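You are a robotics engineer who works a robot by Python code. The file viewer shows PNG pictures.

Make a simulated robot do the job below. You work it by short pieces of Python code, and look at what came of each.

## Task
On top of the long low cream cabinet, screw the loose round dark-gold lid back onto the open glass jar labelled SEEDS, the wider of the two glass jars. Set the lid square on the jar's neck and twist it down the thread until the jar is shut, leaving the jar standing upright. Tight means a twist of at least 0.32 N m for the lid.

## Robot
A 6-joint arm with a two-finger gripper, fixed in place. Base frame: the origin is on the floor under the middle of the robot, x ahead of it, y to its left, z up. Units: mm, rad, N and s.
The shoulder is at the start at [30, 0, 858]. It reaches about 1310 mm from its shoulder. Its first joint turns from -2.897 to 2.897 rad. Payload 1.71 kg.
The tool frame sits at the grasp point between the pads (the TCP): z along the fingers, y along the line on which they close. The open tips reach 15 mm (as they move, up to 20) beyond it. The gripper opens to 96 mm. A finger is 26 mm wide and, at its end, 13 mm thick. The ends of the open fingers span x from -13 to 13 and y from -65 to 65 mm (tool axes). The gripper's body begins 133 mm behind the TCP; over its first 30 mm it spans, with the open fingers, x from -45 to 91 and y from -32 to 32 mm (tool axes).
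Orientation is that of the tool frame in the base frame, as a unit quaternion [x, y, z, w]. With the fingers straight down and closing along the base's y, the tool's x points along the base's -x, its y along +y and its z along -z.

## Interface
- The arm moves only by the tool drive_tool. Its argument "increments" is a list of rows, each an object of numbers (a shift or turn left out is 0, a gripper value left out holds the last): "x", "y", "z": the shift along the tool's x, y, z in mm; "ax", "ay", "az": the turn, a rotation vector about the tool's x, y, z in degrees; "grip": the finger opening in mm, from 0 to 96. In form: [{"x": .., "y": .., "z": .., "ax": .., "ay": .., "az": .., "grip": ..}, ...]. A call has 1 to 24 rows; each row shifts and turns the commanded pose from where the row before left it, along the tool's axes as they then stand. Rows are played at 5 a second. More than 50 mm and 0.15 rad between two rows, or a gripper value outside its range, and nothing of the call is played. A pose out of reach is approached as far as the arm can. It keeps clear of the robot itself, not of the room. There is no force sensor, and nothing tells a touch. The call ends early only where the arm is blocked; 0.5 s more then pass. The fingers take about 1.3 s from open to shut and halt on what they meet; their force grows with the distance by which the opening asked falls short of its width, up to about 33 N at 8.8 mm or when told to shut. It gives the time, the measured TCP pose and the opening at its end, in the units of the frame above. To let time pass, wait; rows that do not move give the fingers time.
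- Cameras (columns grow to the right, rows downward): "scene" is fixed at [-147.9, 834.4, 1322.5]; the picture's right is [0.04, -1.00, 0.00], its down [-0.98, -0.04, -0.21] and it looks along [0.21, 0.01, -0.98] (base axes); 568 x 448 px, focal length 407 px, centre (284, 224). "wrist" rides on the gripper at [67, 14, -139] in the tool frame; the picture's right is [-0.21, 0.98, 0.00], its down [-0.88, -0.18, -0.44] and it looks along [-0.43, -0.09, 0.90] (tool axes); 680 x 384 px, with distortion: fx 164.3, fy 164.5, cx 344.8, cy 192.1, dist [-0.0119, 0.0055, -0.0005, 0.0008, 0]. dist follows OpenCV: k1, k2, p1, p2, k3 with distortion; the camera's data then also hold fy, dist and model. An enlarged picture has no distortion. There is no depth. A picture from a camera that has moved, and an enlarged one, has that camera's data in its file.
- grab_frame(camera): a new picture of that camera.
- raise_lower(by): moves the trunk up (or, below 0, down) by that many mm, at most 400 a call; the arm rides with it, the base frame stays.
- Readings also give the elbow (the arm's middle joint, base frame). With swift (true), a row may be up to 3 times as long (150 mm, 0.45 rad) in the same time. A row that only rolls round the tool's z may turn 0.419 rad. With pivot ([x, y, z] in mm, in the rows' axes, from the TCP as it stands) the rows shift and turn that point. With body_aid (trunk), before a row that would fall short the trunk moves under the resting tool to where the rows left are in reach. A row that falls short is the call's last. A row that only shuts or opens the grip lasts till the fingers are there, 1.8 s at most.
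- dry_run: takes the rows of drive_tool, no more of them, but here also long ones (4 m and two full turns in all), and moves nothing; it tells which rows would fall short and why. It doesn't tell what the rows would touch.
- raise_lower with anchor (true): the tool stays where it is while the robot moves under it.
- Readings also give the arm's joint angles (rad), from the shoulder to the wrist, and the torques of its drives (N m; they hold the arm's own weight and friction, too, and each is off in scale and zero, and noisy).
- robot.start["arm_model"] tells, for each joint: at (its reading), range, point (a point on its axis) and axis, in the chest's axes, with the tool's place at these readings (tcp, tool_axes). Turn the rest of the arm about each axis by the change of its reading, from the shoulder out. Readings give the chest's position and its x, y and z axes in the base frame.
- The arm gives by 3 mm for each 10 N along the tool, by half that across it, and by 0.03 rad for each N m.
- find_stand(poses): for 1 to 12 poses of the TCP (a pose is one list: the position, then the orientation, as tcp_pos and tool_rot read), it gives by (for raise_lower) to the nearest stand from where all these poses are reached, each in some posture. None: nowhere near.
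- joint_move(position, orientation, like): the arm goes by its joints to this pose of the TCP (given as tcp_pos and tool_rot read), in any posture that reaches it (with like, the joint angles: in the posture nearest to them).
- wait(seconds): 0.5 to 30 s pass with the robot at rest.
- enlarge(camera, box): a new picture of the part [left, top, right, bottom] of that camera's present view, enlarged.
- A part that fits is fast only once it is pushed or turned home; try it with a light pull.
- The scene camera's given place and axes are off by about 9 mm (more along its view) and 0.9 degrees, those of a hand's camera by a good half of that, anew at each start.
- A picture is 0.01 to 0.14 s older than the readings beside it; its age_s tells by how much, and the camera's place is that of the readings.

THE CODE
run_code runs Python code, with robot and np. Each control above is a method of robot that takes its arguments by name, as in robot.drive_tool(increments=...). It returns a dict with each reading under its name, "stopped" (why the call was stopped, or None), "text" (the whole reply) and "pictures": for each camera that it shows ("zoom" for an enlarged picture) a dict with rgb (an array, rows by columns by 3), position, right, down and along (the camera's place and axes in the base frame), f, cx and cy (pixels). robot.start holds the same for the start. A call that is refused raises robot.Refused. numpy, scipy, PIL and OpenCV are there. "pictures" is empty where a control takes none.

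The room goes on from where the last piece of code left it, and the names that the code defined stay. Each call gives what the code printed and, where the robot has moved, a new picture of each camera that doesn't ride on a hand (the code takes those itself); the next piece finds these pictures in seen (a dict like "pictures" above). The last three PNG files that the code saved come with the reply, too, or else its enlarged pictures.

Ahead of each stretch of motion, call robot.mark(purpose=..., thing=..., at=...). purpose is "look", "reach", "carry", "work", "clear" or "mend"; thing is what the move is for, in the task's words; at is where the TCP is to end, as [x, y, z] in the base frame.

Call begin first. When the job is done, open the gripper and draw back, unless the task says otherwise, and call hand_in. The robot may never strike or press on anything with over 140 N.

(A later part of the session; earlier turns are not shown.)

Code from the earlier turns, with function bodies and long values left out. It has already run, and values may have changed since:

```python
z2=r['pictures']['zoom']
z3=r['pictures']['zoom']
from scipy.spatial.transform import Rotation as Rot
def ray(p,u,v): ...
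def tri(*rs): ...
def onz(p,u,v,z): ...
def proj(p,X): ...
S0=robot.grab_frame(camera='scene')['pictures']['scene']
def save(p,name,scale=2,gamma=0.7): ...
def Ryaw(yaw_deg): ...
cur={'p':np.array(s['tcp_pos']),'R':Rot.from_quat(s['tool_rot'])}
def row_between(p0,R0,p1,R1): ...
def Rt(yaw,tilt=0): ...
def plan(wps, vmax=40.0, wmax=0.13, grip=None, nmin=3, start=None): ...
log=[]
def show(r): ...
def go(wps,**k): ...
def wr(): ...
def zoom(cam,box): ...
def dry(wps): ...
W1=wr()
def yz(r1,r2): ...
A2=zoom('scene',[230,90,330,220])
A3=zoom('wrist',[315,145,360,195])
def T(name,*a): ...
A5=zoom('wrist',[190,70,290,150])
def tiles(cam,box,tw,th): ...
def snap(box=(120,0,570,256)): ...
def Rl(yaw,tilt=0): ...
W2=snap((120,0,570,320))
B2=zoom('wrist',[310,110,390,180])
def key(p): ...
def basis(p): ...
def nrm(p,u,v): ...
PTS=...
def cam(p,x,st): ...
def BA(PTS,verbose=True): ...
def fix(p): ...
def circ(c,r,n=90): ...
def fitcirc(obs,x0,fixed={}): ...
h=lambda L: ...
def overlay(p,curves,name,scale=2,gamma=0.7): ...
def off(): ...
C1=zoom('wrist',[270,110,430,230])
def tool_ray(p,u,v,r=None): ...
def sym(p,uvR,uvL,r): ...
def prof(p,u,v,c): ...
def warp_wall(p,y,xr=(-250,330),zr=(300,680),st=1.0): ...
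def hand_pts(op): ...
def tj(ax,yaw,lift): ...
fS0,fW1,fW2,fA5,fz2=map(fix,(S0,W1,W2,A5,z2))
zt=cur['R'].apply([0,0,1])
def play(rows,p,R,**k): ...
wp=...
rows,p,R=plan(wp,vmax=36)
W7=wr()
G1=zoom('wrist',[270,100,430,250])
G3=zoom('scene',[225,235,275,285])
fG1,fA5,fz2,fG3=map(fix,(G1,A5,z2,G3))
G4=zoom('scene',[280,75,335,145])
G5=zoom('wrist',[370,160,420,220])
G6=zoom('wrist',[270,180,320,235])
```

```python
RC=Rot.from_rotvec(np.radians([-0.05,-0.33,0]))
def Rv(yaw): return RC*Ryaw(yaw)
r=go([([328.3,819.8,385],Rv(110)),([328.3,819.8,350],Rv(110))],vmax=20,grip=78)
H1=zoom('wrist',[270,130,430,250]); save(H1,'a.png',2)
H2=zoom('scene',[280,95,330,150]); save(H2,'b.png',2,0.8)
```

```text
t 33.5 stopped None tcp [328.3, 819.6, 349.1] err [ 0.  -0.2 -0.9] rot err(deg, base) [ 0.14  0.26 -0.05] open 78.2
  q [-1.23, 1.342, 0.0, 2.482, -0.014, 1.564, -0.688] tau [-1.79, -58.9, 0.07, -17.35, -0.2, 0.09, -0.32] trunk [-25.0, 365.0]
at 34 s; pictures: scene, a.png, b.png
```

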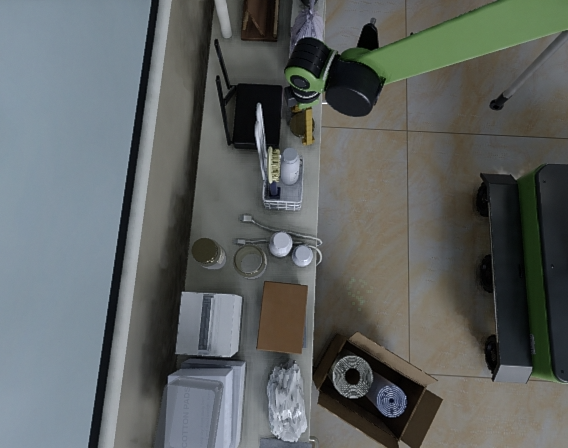

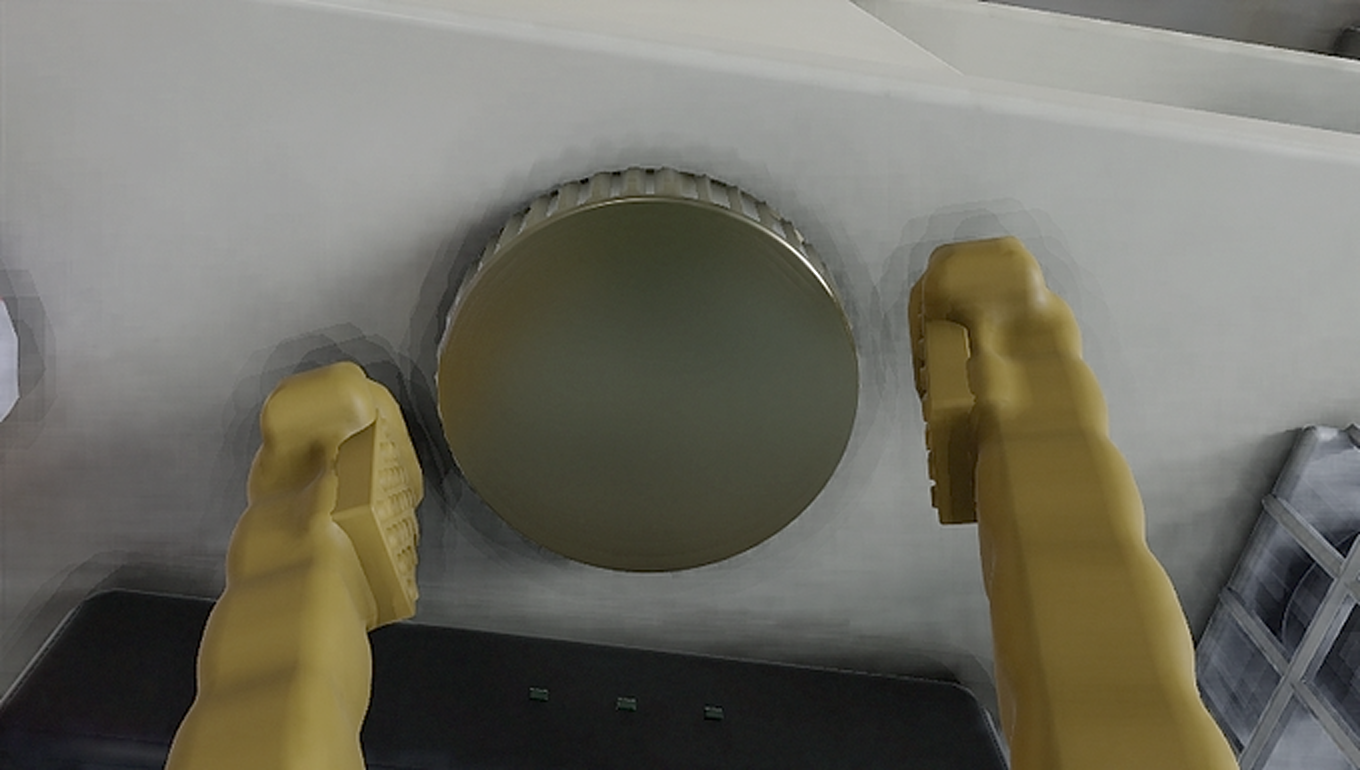

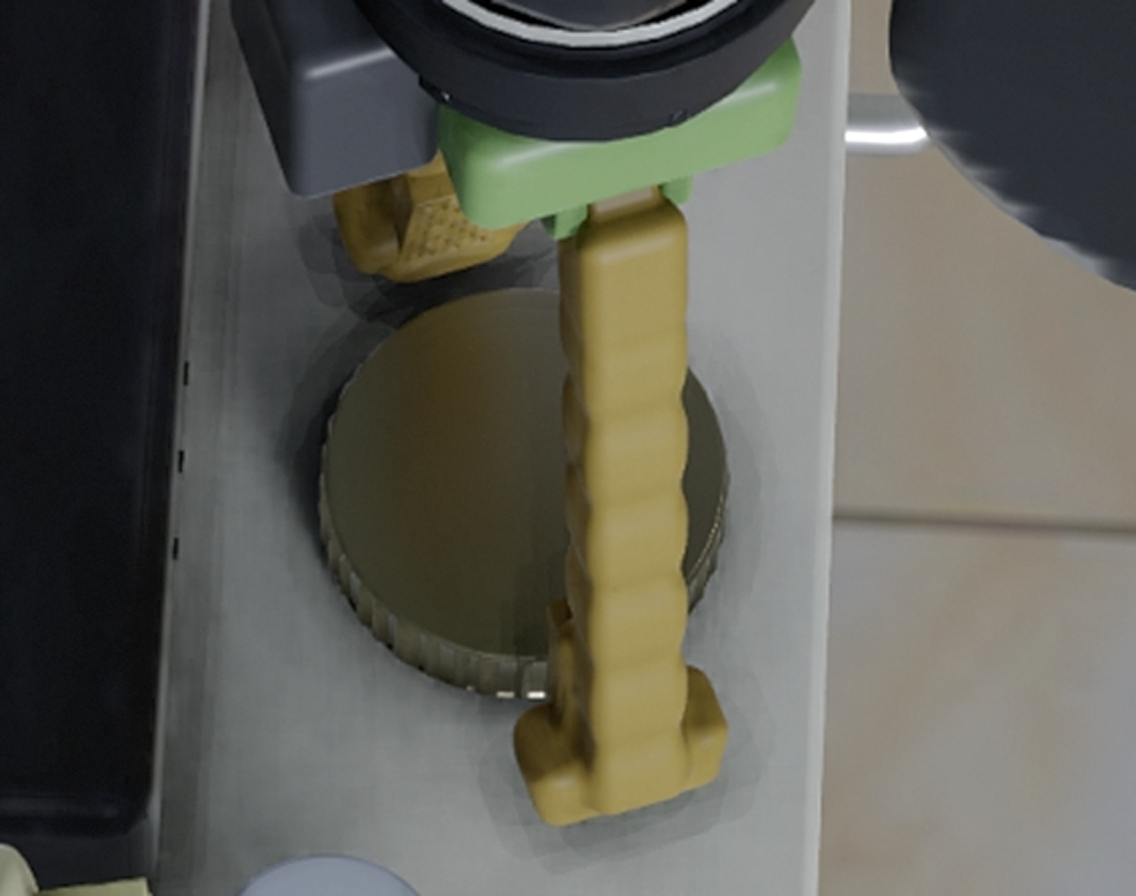

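```python
PTS['led1'].append((H1,269.5,347)); PTS['led2'].append((H1,313,352)); PTS['led3'].append((H1,357,356))
CAL=BA(PTS,False); print(np.round(CAL[0][:3],1),np.round(np.degrees(CAL[0][3:6]),2))
fG1,fA5,fz2,fH1,fH2=map(fix,(G1,A5,z2,H1,H2))
lidH=h([(439,385),(645,196),(858,375),(650,571),(800,252),(500,527),(800,505)])
lidG=h([(525,350),(640,235),(759,345),(645,461),(725,265),(558,430)])
L=fitcirc([(fz2,[(220,220),(300,146),(378,218),(300,290)]),(fA5,h([(470,360),(550,293),(747,470),(680,536),(660,328)])),(fG1,lidG),(fH1,lidH)],[331,819,342,32]); print('all',L)
print('two wrist',fitcirc([(fG1,lidG),(fH1,lidH)],[331,819,342,32]))
print('H only',fitcirc([(fH1,lidH)],[331,819,342,31.7],{3:31.7}))
print('bottom',fitcirc([(fH1,h([(645,167),(560,187),(740,190)])),(fH2,h([(500,698),(380,640)]))],[L[0][0],L[0][1],329,32.2],{0:L[0][0],1:L[0][1],3:32.3}))
r=log[-1]; Rm=Rot.from_quat(r['tool_rot']); tcp=np.array(r['tcp_pos'])
print('lid top in tool',Rm.inv().apply(L[0][:3]-tcp))
seg=lambda a,b:np.linspace(a,b,14)
cur_=[(tcp+Rm.apply(seg([-13,y,17],[13,y,17])),(255,0,0)) for y in(56,43,-43,-56)]+[(circ(L[0][:3],L[0][3]),(0,255,255)),(circ([L[0][0],L[0][1],329],32.3),(0,255,0))]
overlay(fH2,cur_,'a.png'); overlay(fH1,cur_,'b.png')
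```

```text
[-1.8 -3.2  4. ] [-0.05  0.16 -0.02]
all (array([329.1, 819.5, 342.1,  31.7]), 0.55)
two wrist (array([329.1, 820.3, 341. ,  31.9]), 0.52)
H only (array([329.1, 820.3, 341.2,  31.7]), 0.58)
bottom (array([329.1, 819.5, 329.6,  32.3]), 0.7)
lid top in tool [ 0.37499675 -0.70640708  7.00074042]
at 34 s; pictures: a.png, b.png
```

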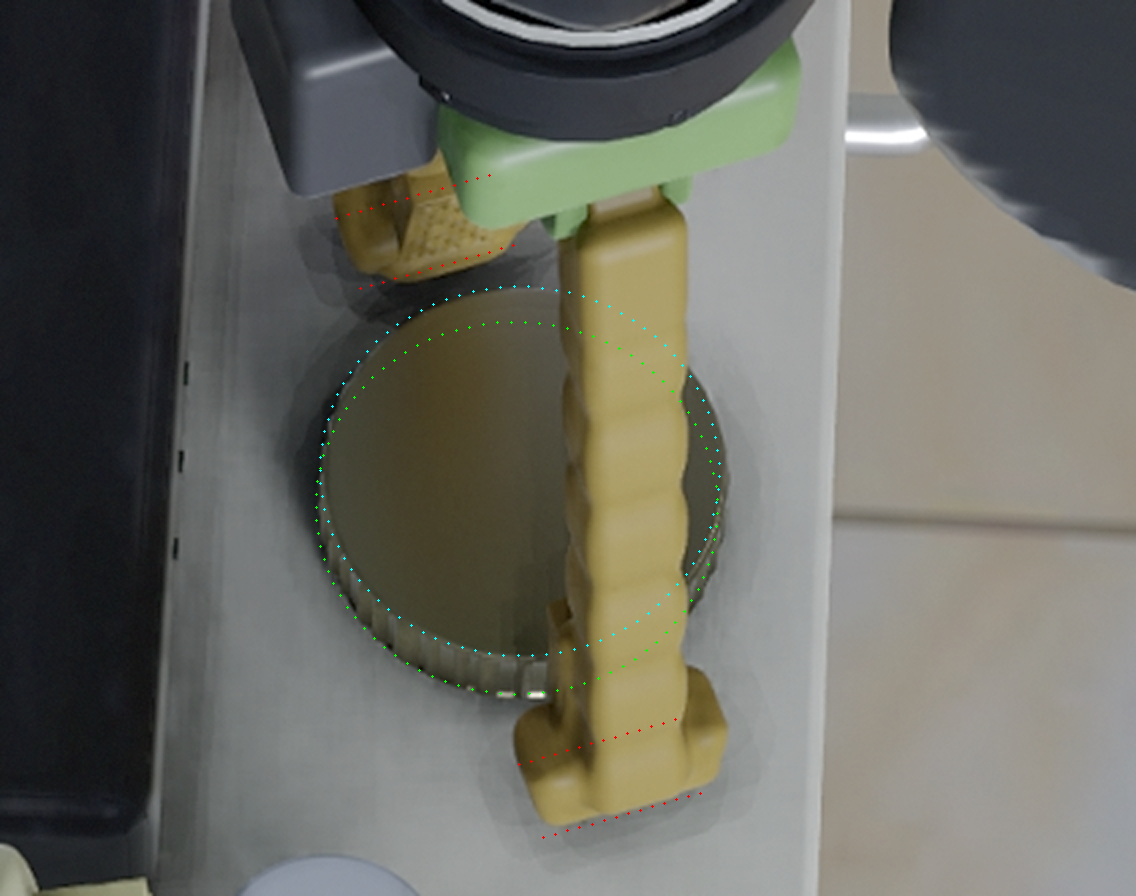

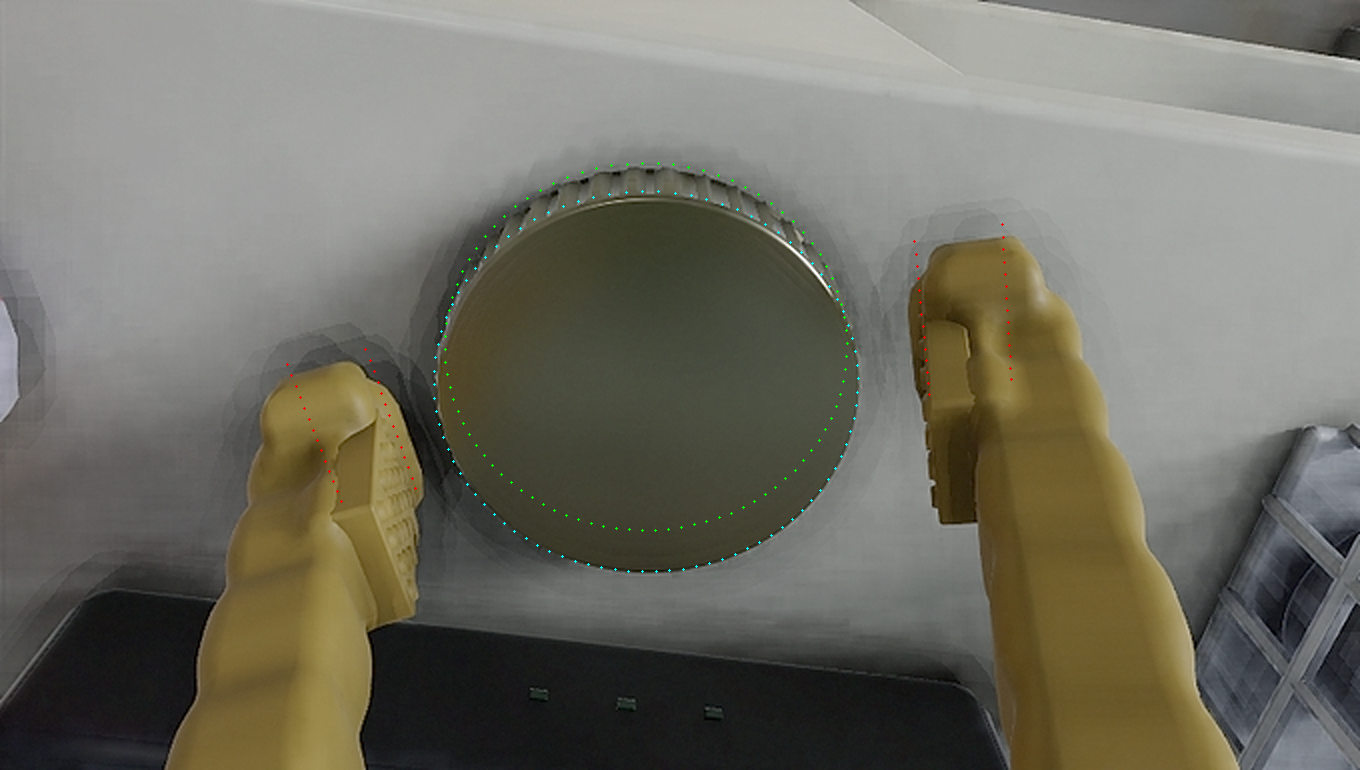

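```python
r=go([([328.8,819.8,346],Rv(110))],vmax=10,nmin=2)
H3=zoom('wrist',[270,130,430,250]); save(H3,'a.png',2)
```

```text
t 34.4 stopped None tcp [329.0, 818.9, 345.9] err [ 0.2 -0.9 -0.1] rot err(deg, base) [ 0.14  0.26 -0.05] open 78.2
  q [-1.232, 1.351, 0.0, 2.482, -0.014, 1.564, -0.688] tau [-2.04, -60.26, 0.03, -17.5, -0.33, -0.04, -0.3] trunk [-25.0, 365.0]
at 34 s; pictures: scene, a.png
```

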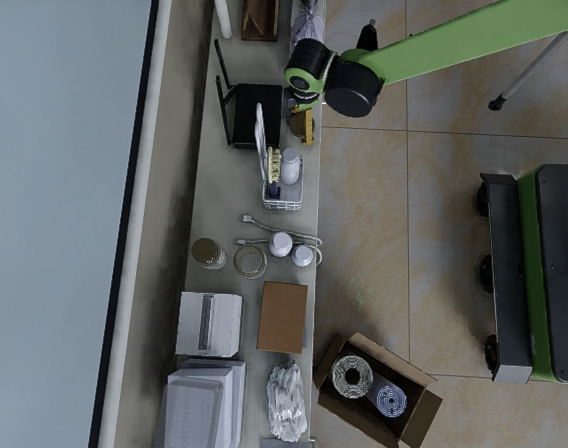

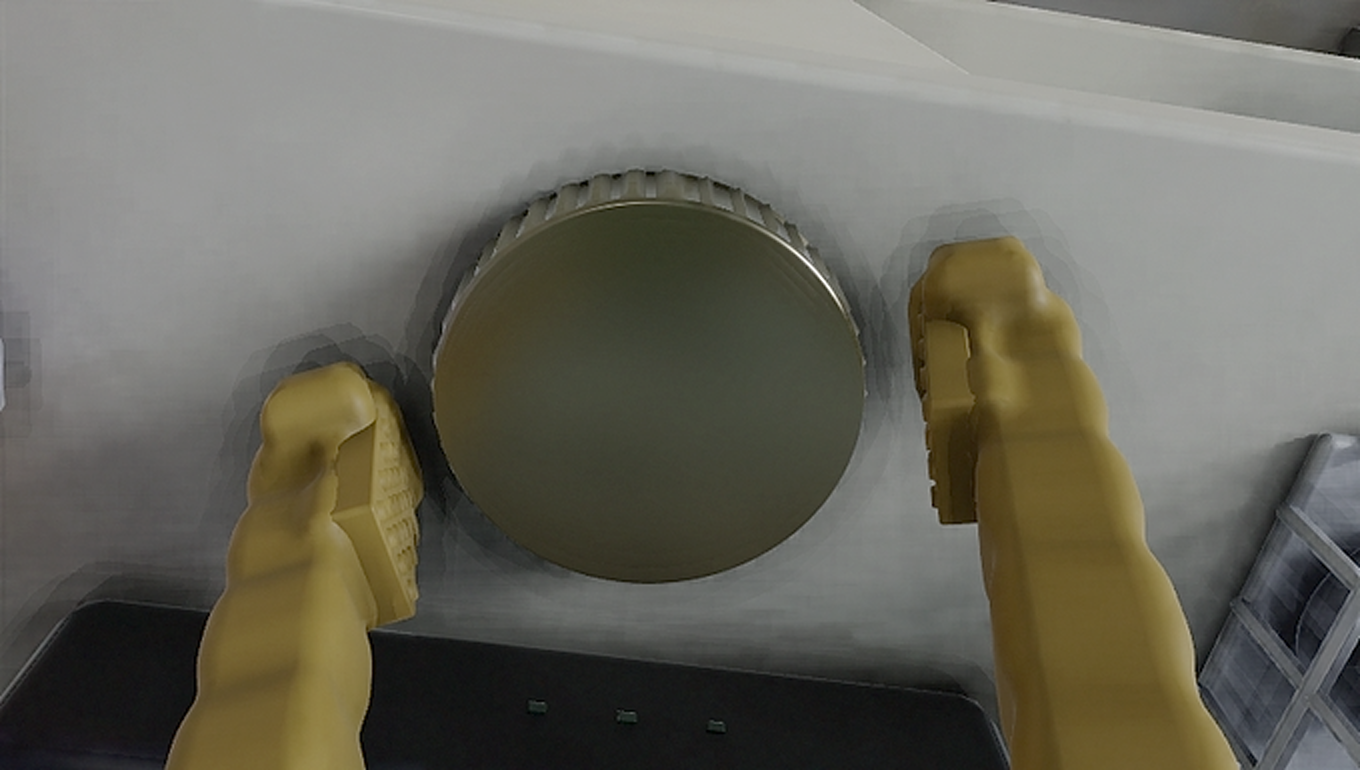

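```python
R=cur['R']; p1=cur['p']+[0,0,-1.2]
row=row_between(cur['p'],R,p1,R); row['grip']=72
r=robot.drive_tool(increments=[row,{'grip':48}]); cur['p']=p1; show(r); GL=r
H4=zoom('wrist',[270,130,430,250]); save(H4,'a.png',2)
H5=zoom('scene',[280,95,330,150]); save(H5,'b.png',2,0.8)
```

```text
t 35.5 stopped None tcp [328.8, 821.2, 344.5] err [ 0.   1.4 -0.3] rot err(deg, base) [ 0.21  0.36 -0.05] open 64.1
  q [-1.23, 1.353, 0.0, 2.482, -0.014, 1.564, -0.689] tau [-2.2, -60.13, 0.03, -17.37, -0.32, 0.03, -0.25] trunk [-25.0, 365.0]
at 36 s; pictures: scene, a.png, b.png
```

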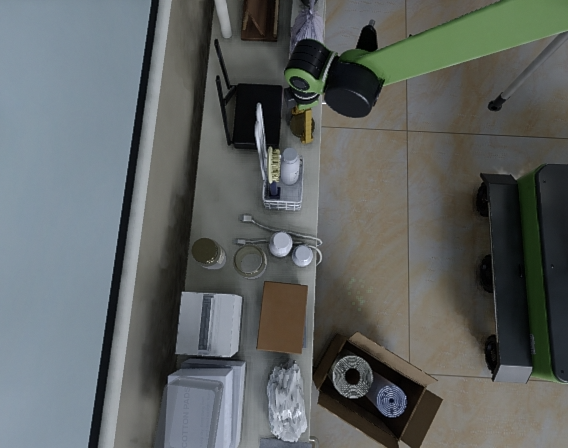

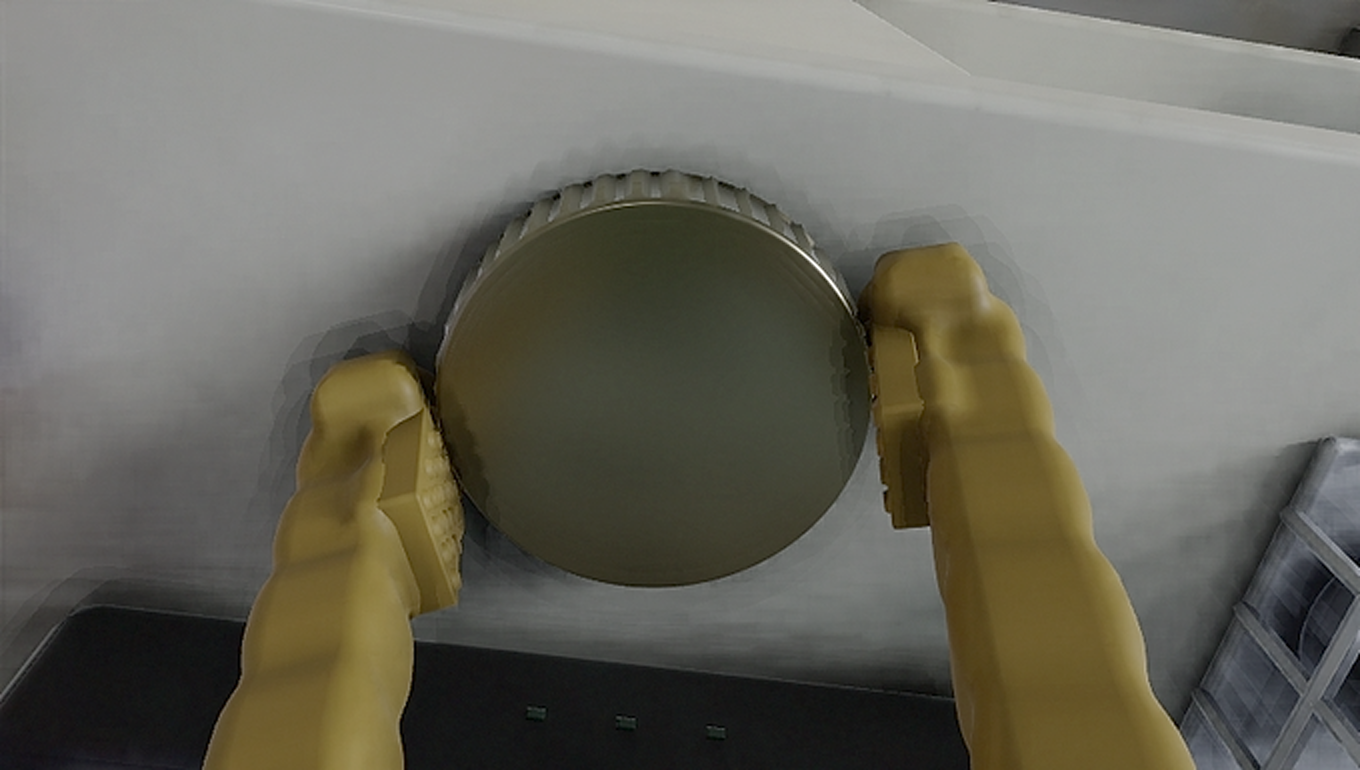

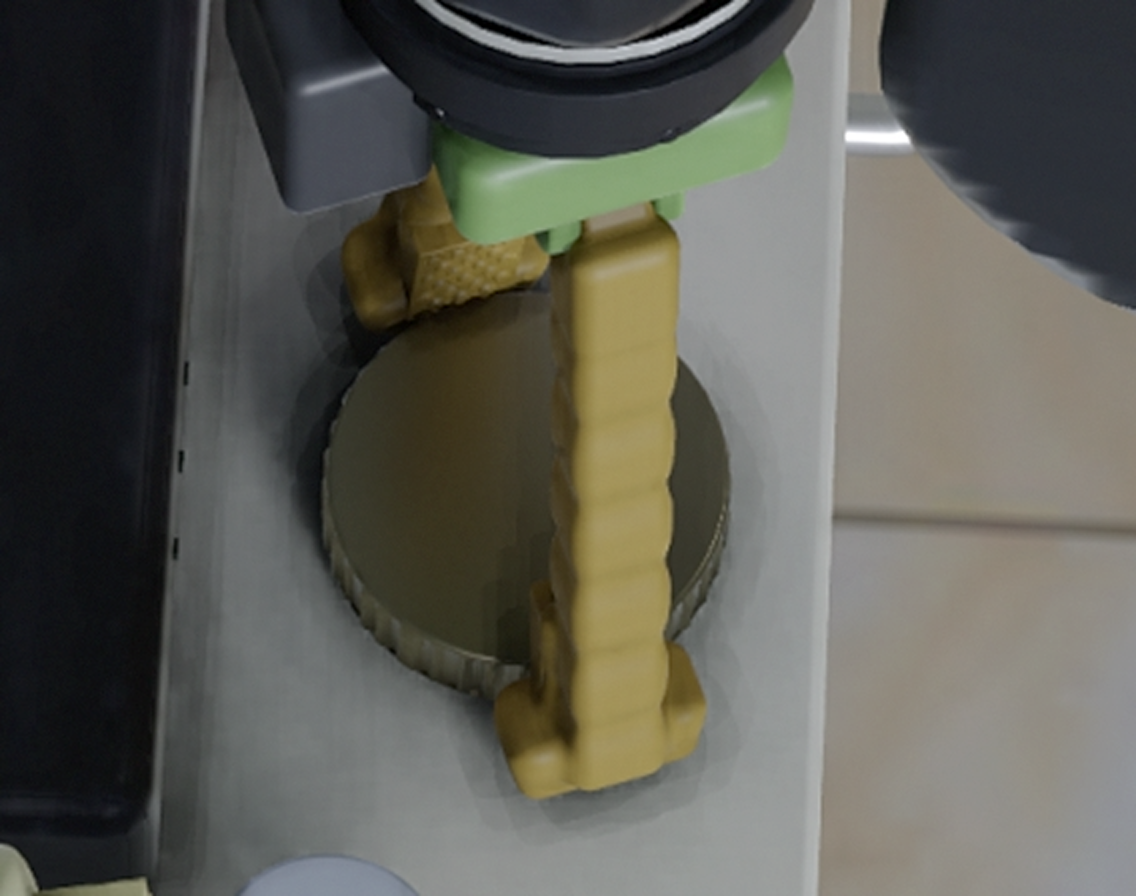

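```python
robot.mark(purpose='carry',thing='loose round dark-gold lid',at=[-41,924,452])
r=go([(cur['p']+[0,0,16],cur['R'])],vmax=12)
H6=zoom('wrist',[270,130,430,250]); save(H6,'a.png',2)
```

```text
t 36.6 stopped None tcp [326.8, 820.7, 359.8] err [-2.   0.9 -1. ] rot err(deg, base) [ 0.21  0.36 -0.05] open 64.1
  q [-1.232, 1.325, 0.0, 2.475, -0.014, 1.564, -0.688] tau [-1.91, -58.59, 0.4, -18.11, -0.23, 0.08, -0.28] trunk [-25.0, 365.0]
at 37 s; pictures: scene, a.png
```

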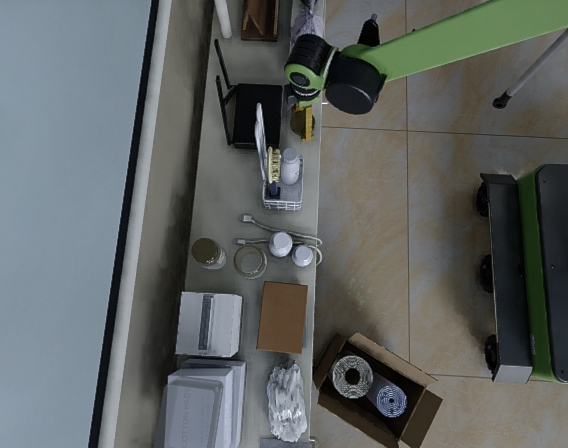

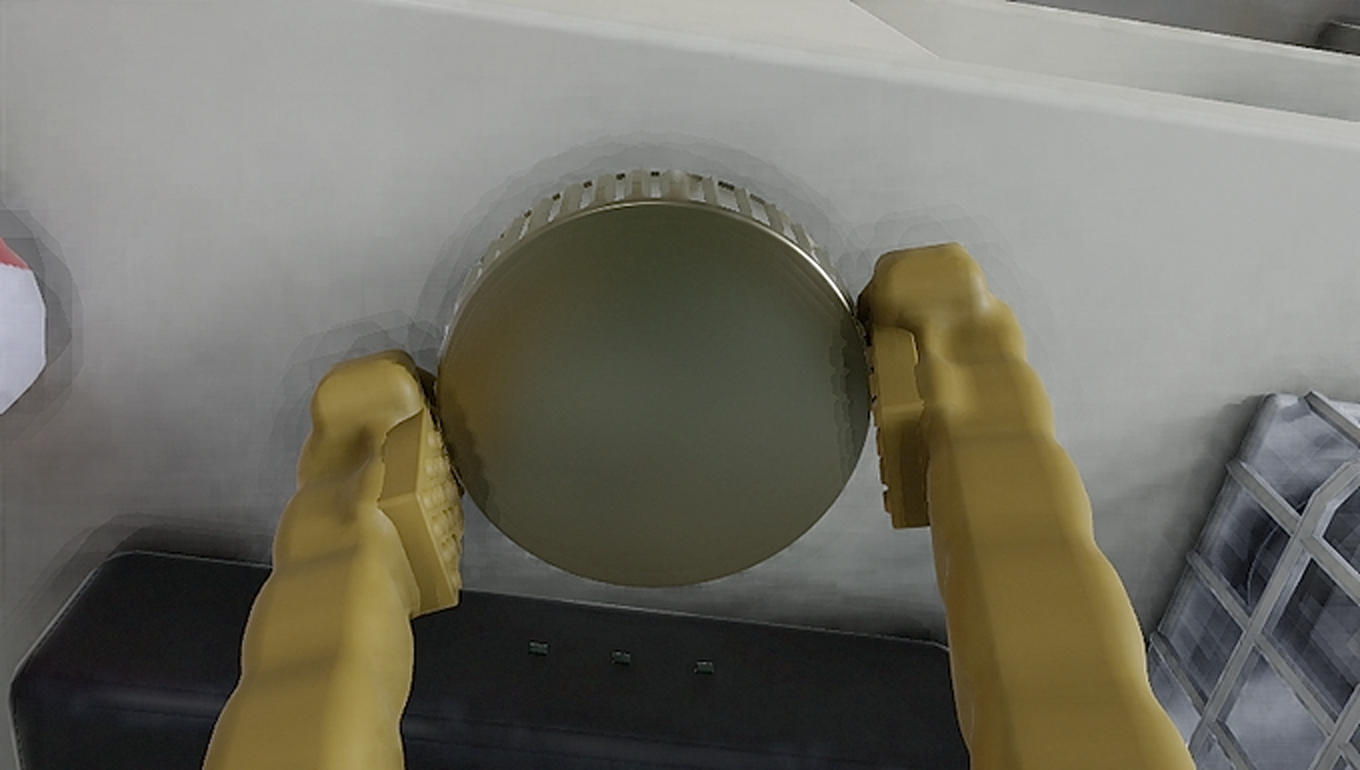

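```python
wp=[([322,812,430],Rv(118)),([280,792,545],Rv(143)),([150,788,562],Rv(188)),([30,830,550],Rv(228)),([-34,912,512],Rv(254)),([-40.5,924,480],Rv(260))]
rows,p,R=plan(wp,vmax=42,wmax=0.142); print(len(rows))
r=play(rows,p,R); print(r['chest position'], r['text'].split('\n')[7])
W8=wr(); save(W8,'a.png',2)
I1=zoom('wrist',[270,100,430,230]); save(I1,'b.png',2)
I2=zoom('scene',[195,215,295,295]); save(I2,'c.png',2,0.8)
```

```text
22
t 41.5 stopped None tcp [-40.5, 923.1, 480.1] err [ 0.  -0.9  0.1] rot err(deg, base) [0.46 0.38 0.18] open 64.1
  q [-1.66, 1.227, 0.0, 2.26, -0.016, 1.564, -2.882] tau [-2.12, -61.68, 0.07, -20.65, -0.24, -0.08, -0.28] trunk [-25.0, 365.0]
[13.0, 0.3, 857.4] joints allow a turn about the tool's z of: [5.76, 0.0]
at 41 s; pictures: scene, a.png, b.png, c.png
```

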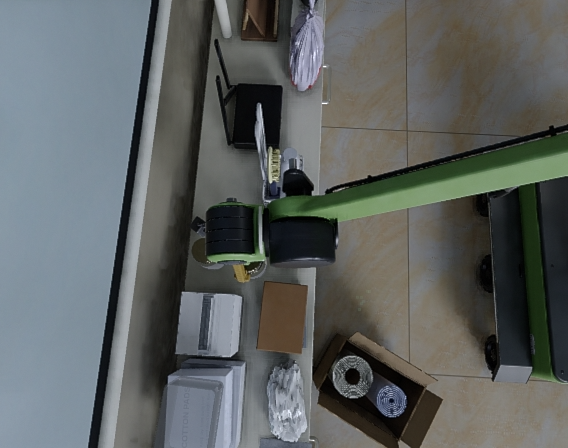

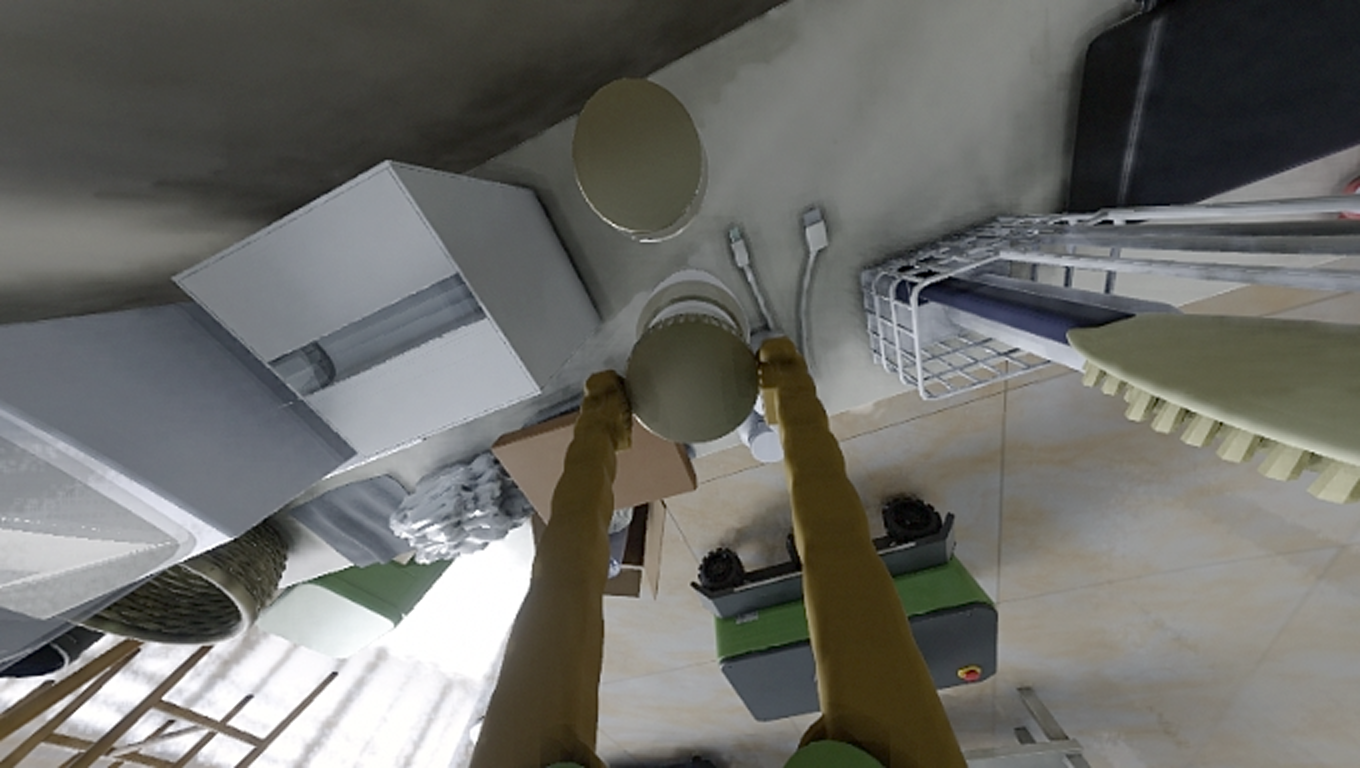

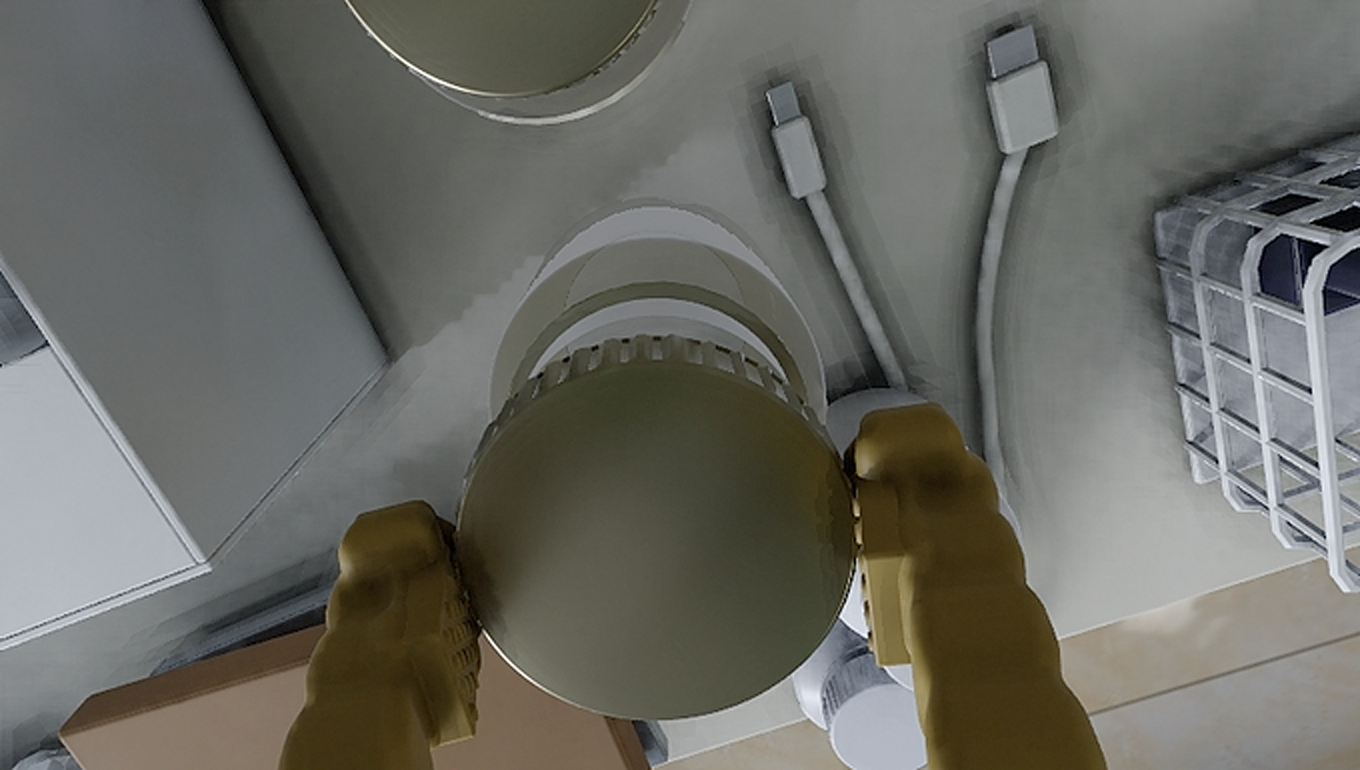

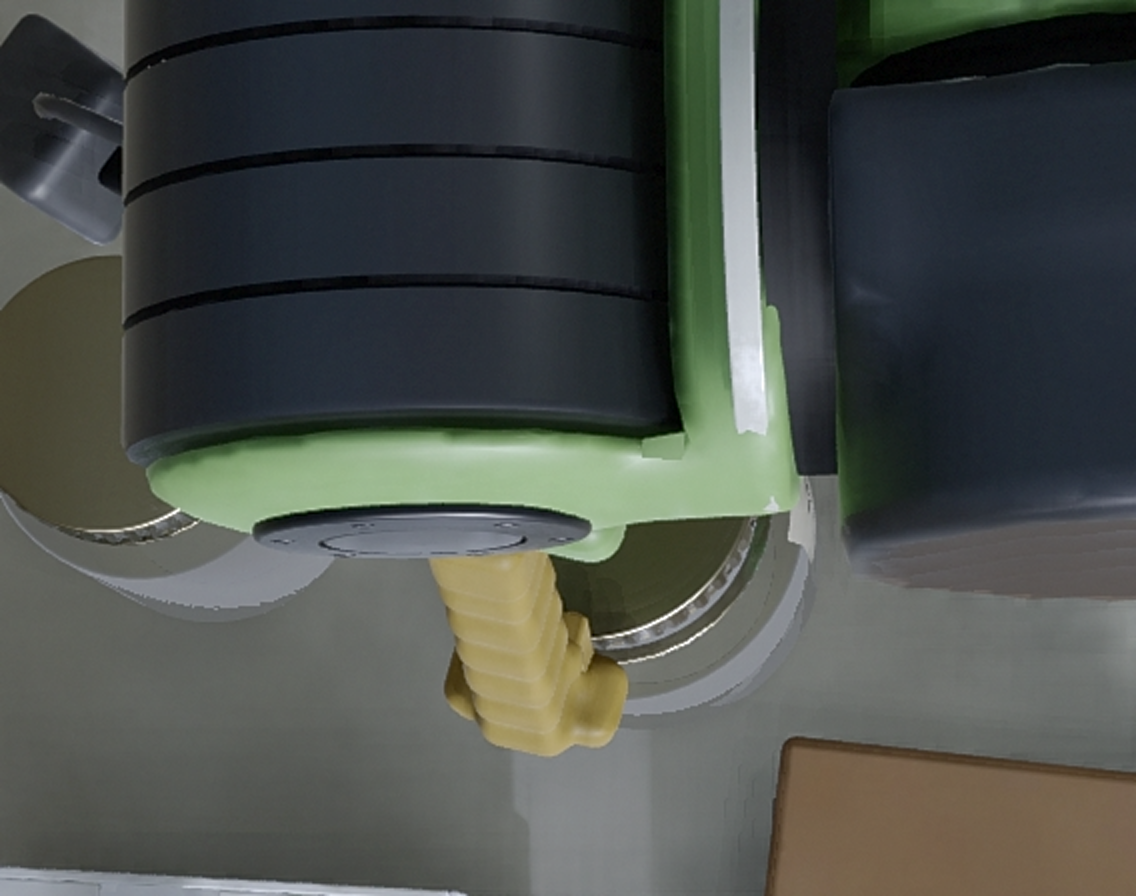

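```python
PTS['usb1'].append((I1,389.5,43.5)); PTS['usb2'].append((I1,504,17))
I3=zoom('wrist',[300,125,395,180]); save(I3,'a.png',2,0.7)
I4=zoom('wrist',[270,30,370,130]); save(I4,'b.png',2,0.7)
CAL=BA(PTS)
```

```text
wrist [-1.7 -5.3  4.4] [-0.08  0.12  0.02] sd [0.8 2.1 1.6] [0.14 0.11 0.13]
scene [-0.8  2.2  5.1] [-0.1  -0.43 -0.61]
sl_top [  95.2 1011.1  411.4] [0.7 0.8 2.6] [1.3 0.9 0.1 0.3 0.4]
sl_bot [  93.5 1008.6  371.2] [0.7 0.9 2.7] [0.5 0.6 0.7 0.8 0.4 0.3]
tl_top [-48.8 994.6 418.6] [0.6 0.9 2.5] [0.7 0.5 1.8 0.6 0.1 0.3]
tl_bot [-49.8 994.  374.4] [0.6 1.  2.9] [0.5 0.2 0.4 0.6 0.2]
tl_top2 [ -8.7 994.3 418.7] [0.5 0.9 2.5] [2.2 0.2 0.3 0.3 0.2]
tl_bot2 [ -8.4 995.2 371.8] [0.6 1.3 2.9] [0.8 0.6 1.3 1. ]
usb2 [ 73.1 962.7 328. ] [0.8 0.9 3.5] [0.6 1.2 0.2 1.4 0.3 0.1 0.6]
usb1 [ 13.2 972.6 328.8] [0.5 0.9 3.3] [0.6 0.2 0.1 0.6 0.2 0.3]
ring [ 116.9 1039.6  420.8] [0.8 0.9 2.7] [1.7 0.2 0.2 1.3]
tea [ -30.4 1017.9  450.9] [0.8 1.3 2.9] [1.5 2.  1.3 0.8]
lid [329.7 817.7 337.2] [1.1 0.9 3.9] [0.3 0.4 0.2]
sl2_top [  91.7 1003.8  411.2] [0.8 0.8 2.7] [0.1 0.1]
sl2_bot [  89.9 1001.6  371.1] [0.8 0.9 2.8] [0. 0.]
led1 [339.8 872.6 346.6] [0.9 1.  3.5] [0.7 0.2 0.1 0.5]
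led2 [324.9 872.6 346.4] [0.8 0.9 3.4] [0.6 0.2 0.4 0.1]
led3 [309.9 872.6 346.3] [0.8 0.9 3.3] [0.7 0.1 0.1 0.3]
at 41 s; pictures: a.png, b.png
```

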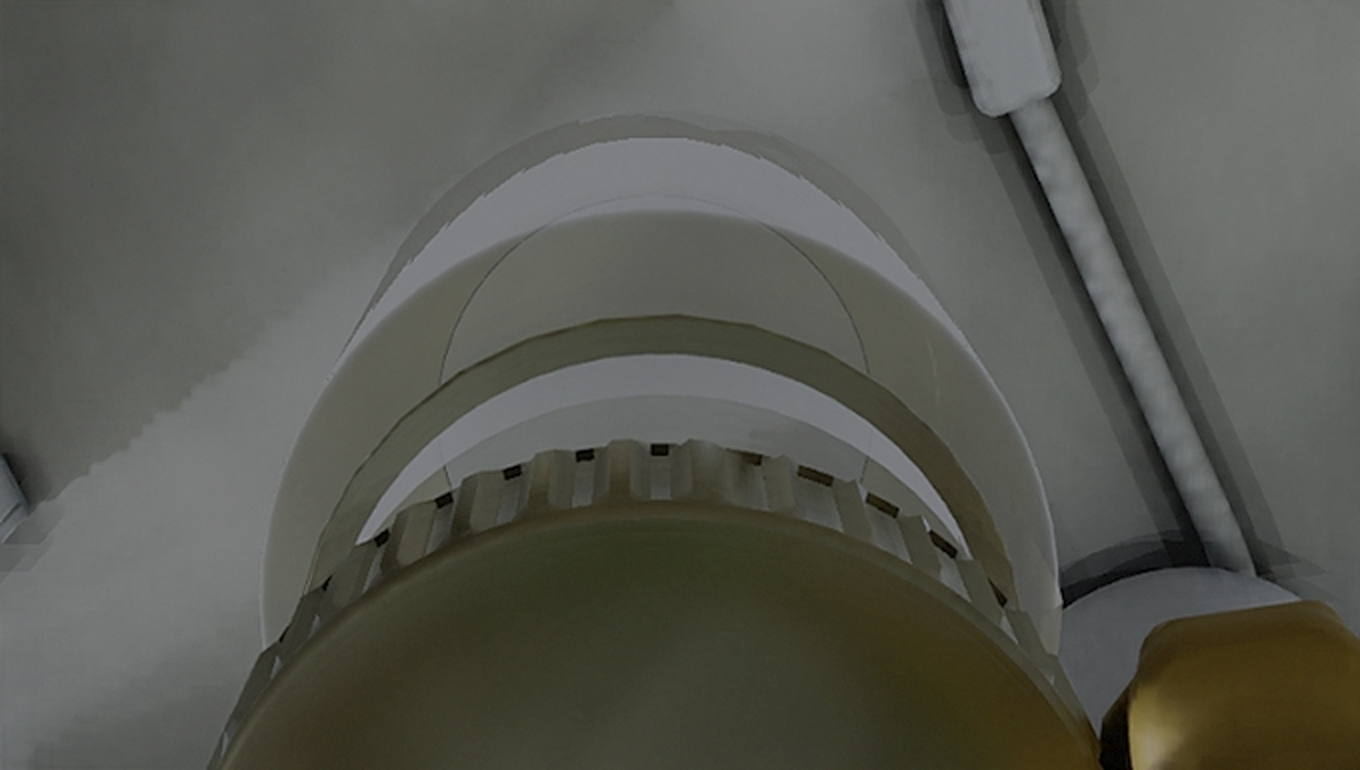

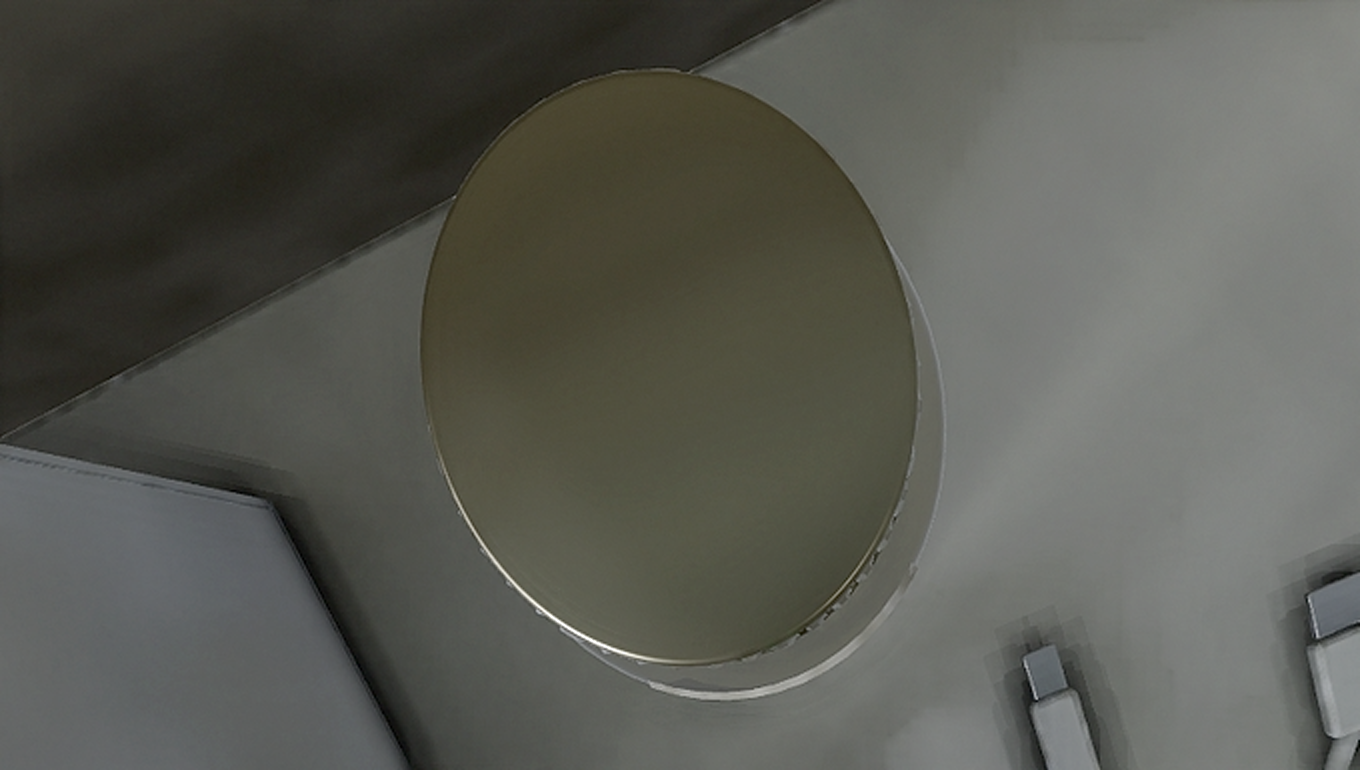

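```python
fI3,fI1,fG3,fB2,fA3,fC1,fz3=map(fix,(I3,I1,G3,B2,A3,C1,z3))
ringA=fitcirc([(fB2,h([(467,545),(652,393),(820,520),(640,673),(520,440),(780,435)])),(fA3,h([(485,555),(640,427),(806,545),(650,660)])),(fz3,[(117,195),(235,83),(344,195),(225,302)]),(fC1,h([(527,445),(838,395),(720,341),(660,503)]))],[117,1039,428,32]); print('old ring',ringA)
mouthA=fitcirc([(fB2,h([(665,465),(655,722),(492,620),(817,590),(760,490)])),(fA3,h([(650,495),(650,706),(502,610),(797,595)])),(fC1,h([(551,515),(839,468),(700,428)]))],[117,1039,447,29]); print('old mouth',mouthA)
baseA=fitcirc([(fB2,h([(605,126),(726,240),(474,240),(600,358)])),(fA3,h([(625,147),(748,240),(507,245)])),(fz3,[(290,201),(205,280),(288,370)])],[117,1039,328,28]); print('old base',baseA)
ringI=h([(318,560),(352,480),(402,417),(530,339),(680,315),(820,349),(880,385),(975,492),(1012,575)])
mouthI=h([(440,468),(540,417),(660,395),(780,416),(890,473)])
baseI=h([(441,385),(470,295),(540,228),(650,194),(770,225),(840,300),(869,375)])
ringG=h([(284,440),(545,183),(806,440),(540,705)])
zr,zm,zb=ringA[0][2],mouthA[0][2],baseA[0][2]
print('ring I',fitcirc([(fI3,ringI)],[-40,924,zr,32],{2:zr}),fitcirc([(fI3,ringI)],[-40,924,zr,32.1],{2:zr,3:32.1}))
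print('mouth I',fitcirc([(fI3,mouthI)],[-40,924,zm,29],{2:zm,3:29}))
print('base I',fitcirc([(fI3,baseI)],[-40,924,zb,27.5],{2:zb}))
print('ring scene',fitcirc([(fG3,ringG)],[-40,924,zr,32],{2:zr}))
print('ring both',fitcirc([(fG3,ringG),(fI3,ringI)],[-40,924,zr,32]))
lidI=h([(457,545),(660,718),(858,535),(505,660),(810,642)])
print('lid top',fitcirc([(fI1,lidI),(fI3,h([(665,507),(400,580),(930,580)]))],[-40,924,476,31.7]))
print('lid bottom',fitcirc([(fI3,h([(625,439),(695,440),(548,450),(785,457),(480,473),(855,482),(412,505),(915,517),(358,546),(968,560),(305,597)]))],[-40,924,460,32.5],{3:32.5}))
print(log[-1]['tcp_pos'])
```

```text
old ring (array([ 117. , 1039.3,  422.4,   32.2]), 0.17)
old mouth (array([ 117.4, 1040.3,  437.4,   29.3]), 0.38)
old base (array([ 116.8, 1039.4,  324.7,   27.3]), 0.09)
ring I (array([-40.7, 925.2, 422.4,  31.4]), 0.1) (array([-41. , 924.4, 422.4,  32.1]), 0.23)
mouth I (array([-41.1, 924.6, 437.4,  29. ]), 0.06)
base I (array([-40.8, 924.9, 324.7,  27.2]), 0.13)
ring scene (array([-41.2, 923.5, 422.4,  32.2]), 0.06)
ring both (array([-41.1, 923.9, 419.8,  32.2]), 0.19)
lid top (array([-17. , 989.3, 613.1,   0. ]), 0.0)
lid bottom (array([-42.4, 923. , 457. ,  32.5]), 0.04)
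[-40.5, 923.1, 480.1]
at 41 s; pictures: none, as the robot has not moved
```

```python
fG1,fA5,fz2,fH1,fH2,fH4=map(fix,(G1,A5,z2,H1,H2,H4))
L=fitcirc([(fz2,[(220,220),(300,146),(378,218),(300,290)]),(fA5,h([(470,360),(550,293),(747,470),(680,536),(660,328)])),(fG1,lidG),(fH1,lidH)],[331,819,342,32]); print('lid on table',L)
for z in (472,474,476):
    print(z,'top',fitcirc([(fI1,lidI),(fI3,h([(665,503),(400,575),(930,575)]))],[-40,924,z,31.7],{2:z}))
lb=h([(625,439),(695,440),(548,450),(785,457),(480,473),(855,482),(412,505),(915,517),(358,546),(968,560),(305,597)])
for z in (458,460,462):
    print(z,'bottom',fitcirc([(fI3,lb)],[-40,924,z,32.5],{2:z}))
print(Rot.from_quat(log[-1]['tool_rot']).apply([0,0,1]), Rot.from_quat(GL['tool_rot']).apply([0,0,1]))
for l in log[-8:]:
    print(np.round(np.degrees(Rot.from_quat(l['tool_rot']).apply([0,0,1])[:2]),2), l['joint angles'][4:6])
```

```text
lid on table (array([329.2, 818.7, 339.4,  31.9]), 0.51)
472 top (array([-42.5, 923. , 472. ,  32.3]), 0.49)
474 top (array([-42.1, 923.9, 474. ,  31.8]), 0.48)
476 top (array([-41.7, 924.9, 476. ,  31.4]), 0.48)
458 bottom (array([-42.2, 923.4, 458. ,  32.3]), 0.04)
460 bottom (array([-41.9, 924.3, 460. ,  31.9]), 0.04)
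462 bottom (array([-41.6, 925.1, 462. ,  31.4]), 0.04)
[-8.04020905e-04  7.16618632e-03 -9.99973999e-01] [-4.89882918e-04  2.78533431e-03 -9.99996001e-01]
[-0.81 37.42] [-0.077, 0.86]
[-0.89 37.48] [-0.075, 0.86]
[-0.51  0.08] [-0.007, 1.567]
[0.07 0.09] [-0.014, 1.564]
[0.07 0.09] [-0.014, 1.564]
[-0.03  0.16] [-0.014, 1.564]
[-0.03  0.16] [-0.014, 1.564]
[-0.05  0.41] [-0.016, 1.564]
at 41 s; pictures: none, as the robot has not moved
```

```python
PXY=np.array([-39.6,924.2])
r=go([([*PXY,463],Rv(260)),([*PXY,453],Rv(260))],vmax=7)
J1=zoom('wrist',[290,130,410,230]); save(J1,'a.png',2,0.7)
J2=zoom('scene',[225,240,280,290]); save(J2,'b.png',2,0.7)
```

```text
t 43.0 stopped None tcp [-39.8, 923.5, 454.4] err [-0.2 -0.7  1.4] rot err(deg, base) [-0.1   0.51  0.02] open 64.1
  q [-1.658, 1.271, 0.0, 2.278, -0.014, 1.574, -2.883] tau [-2.34, -61.96, -0.14, -21.0, -0.36, 0.06, -0.25] trunk [-25.0, 365.0]
at 43 s; pictures: scene, a.png, b.png
```

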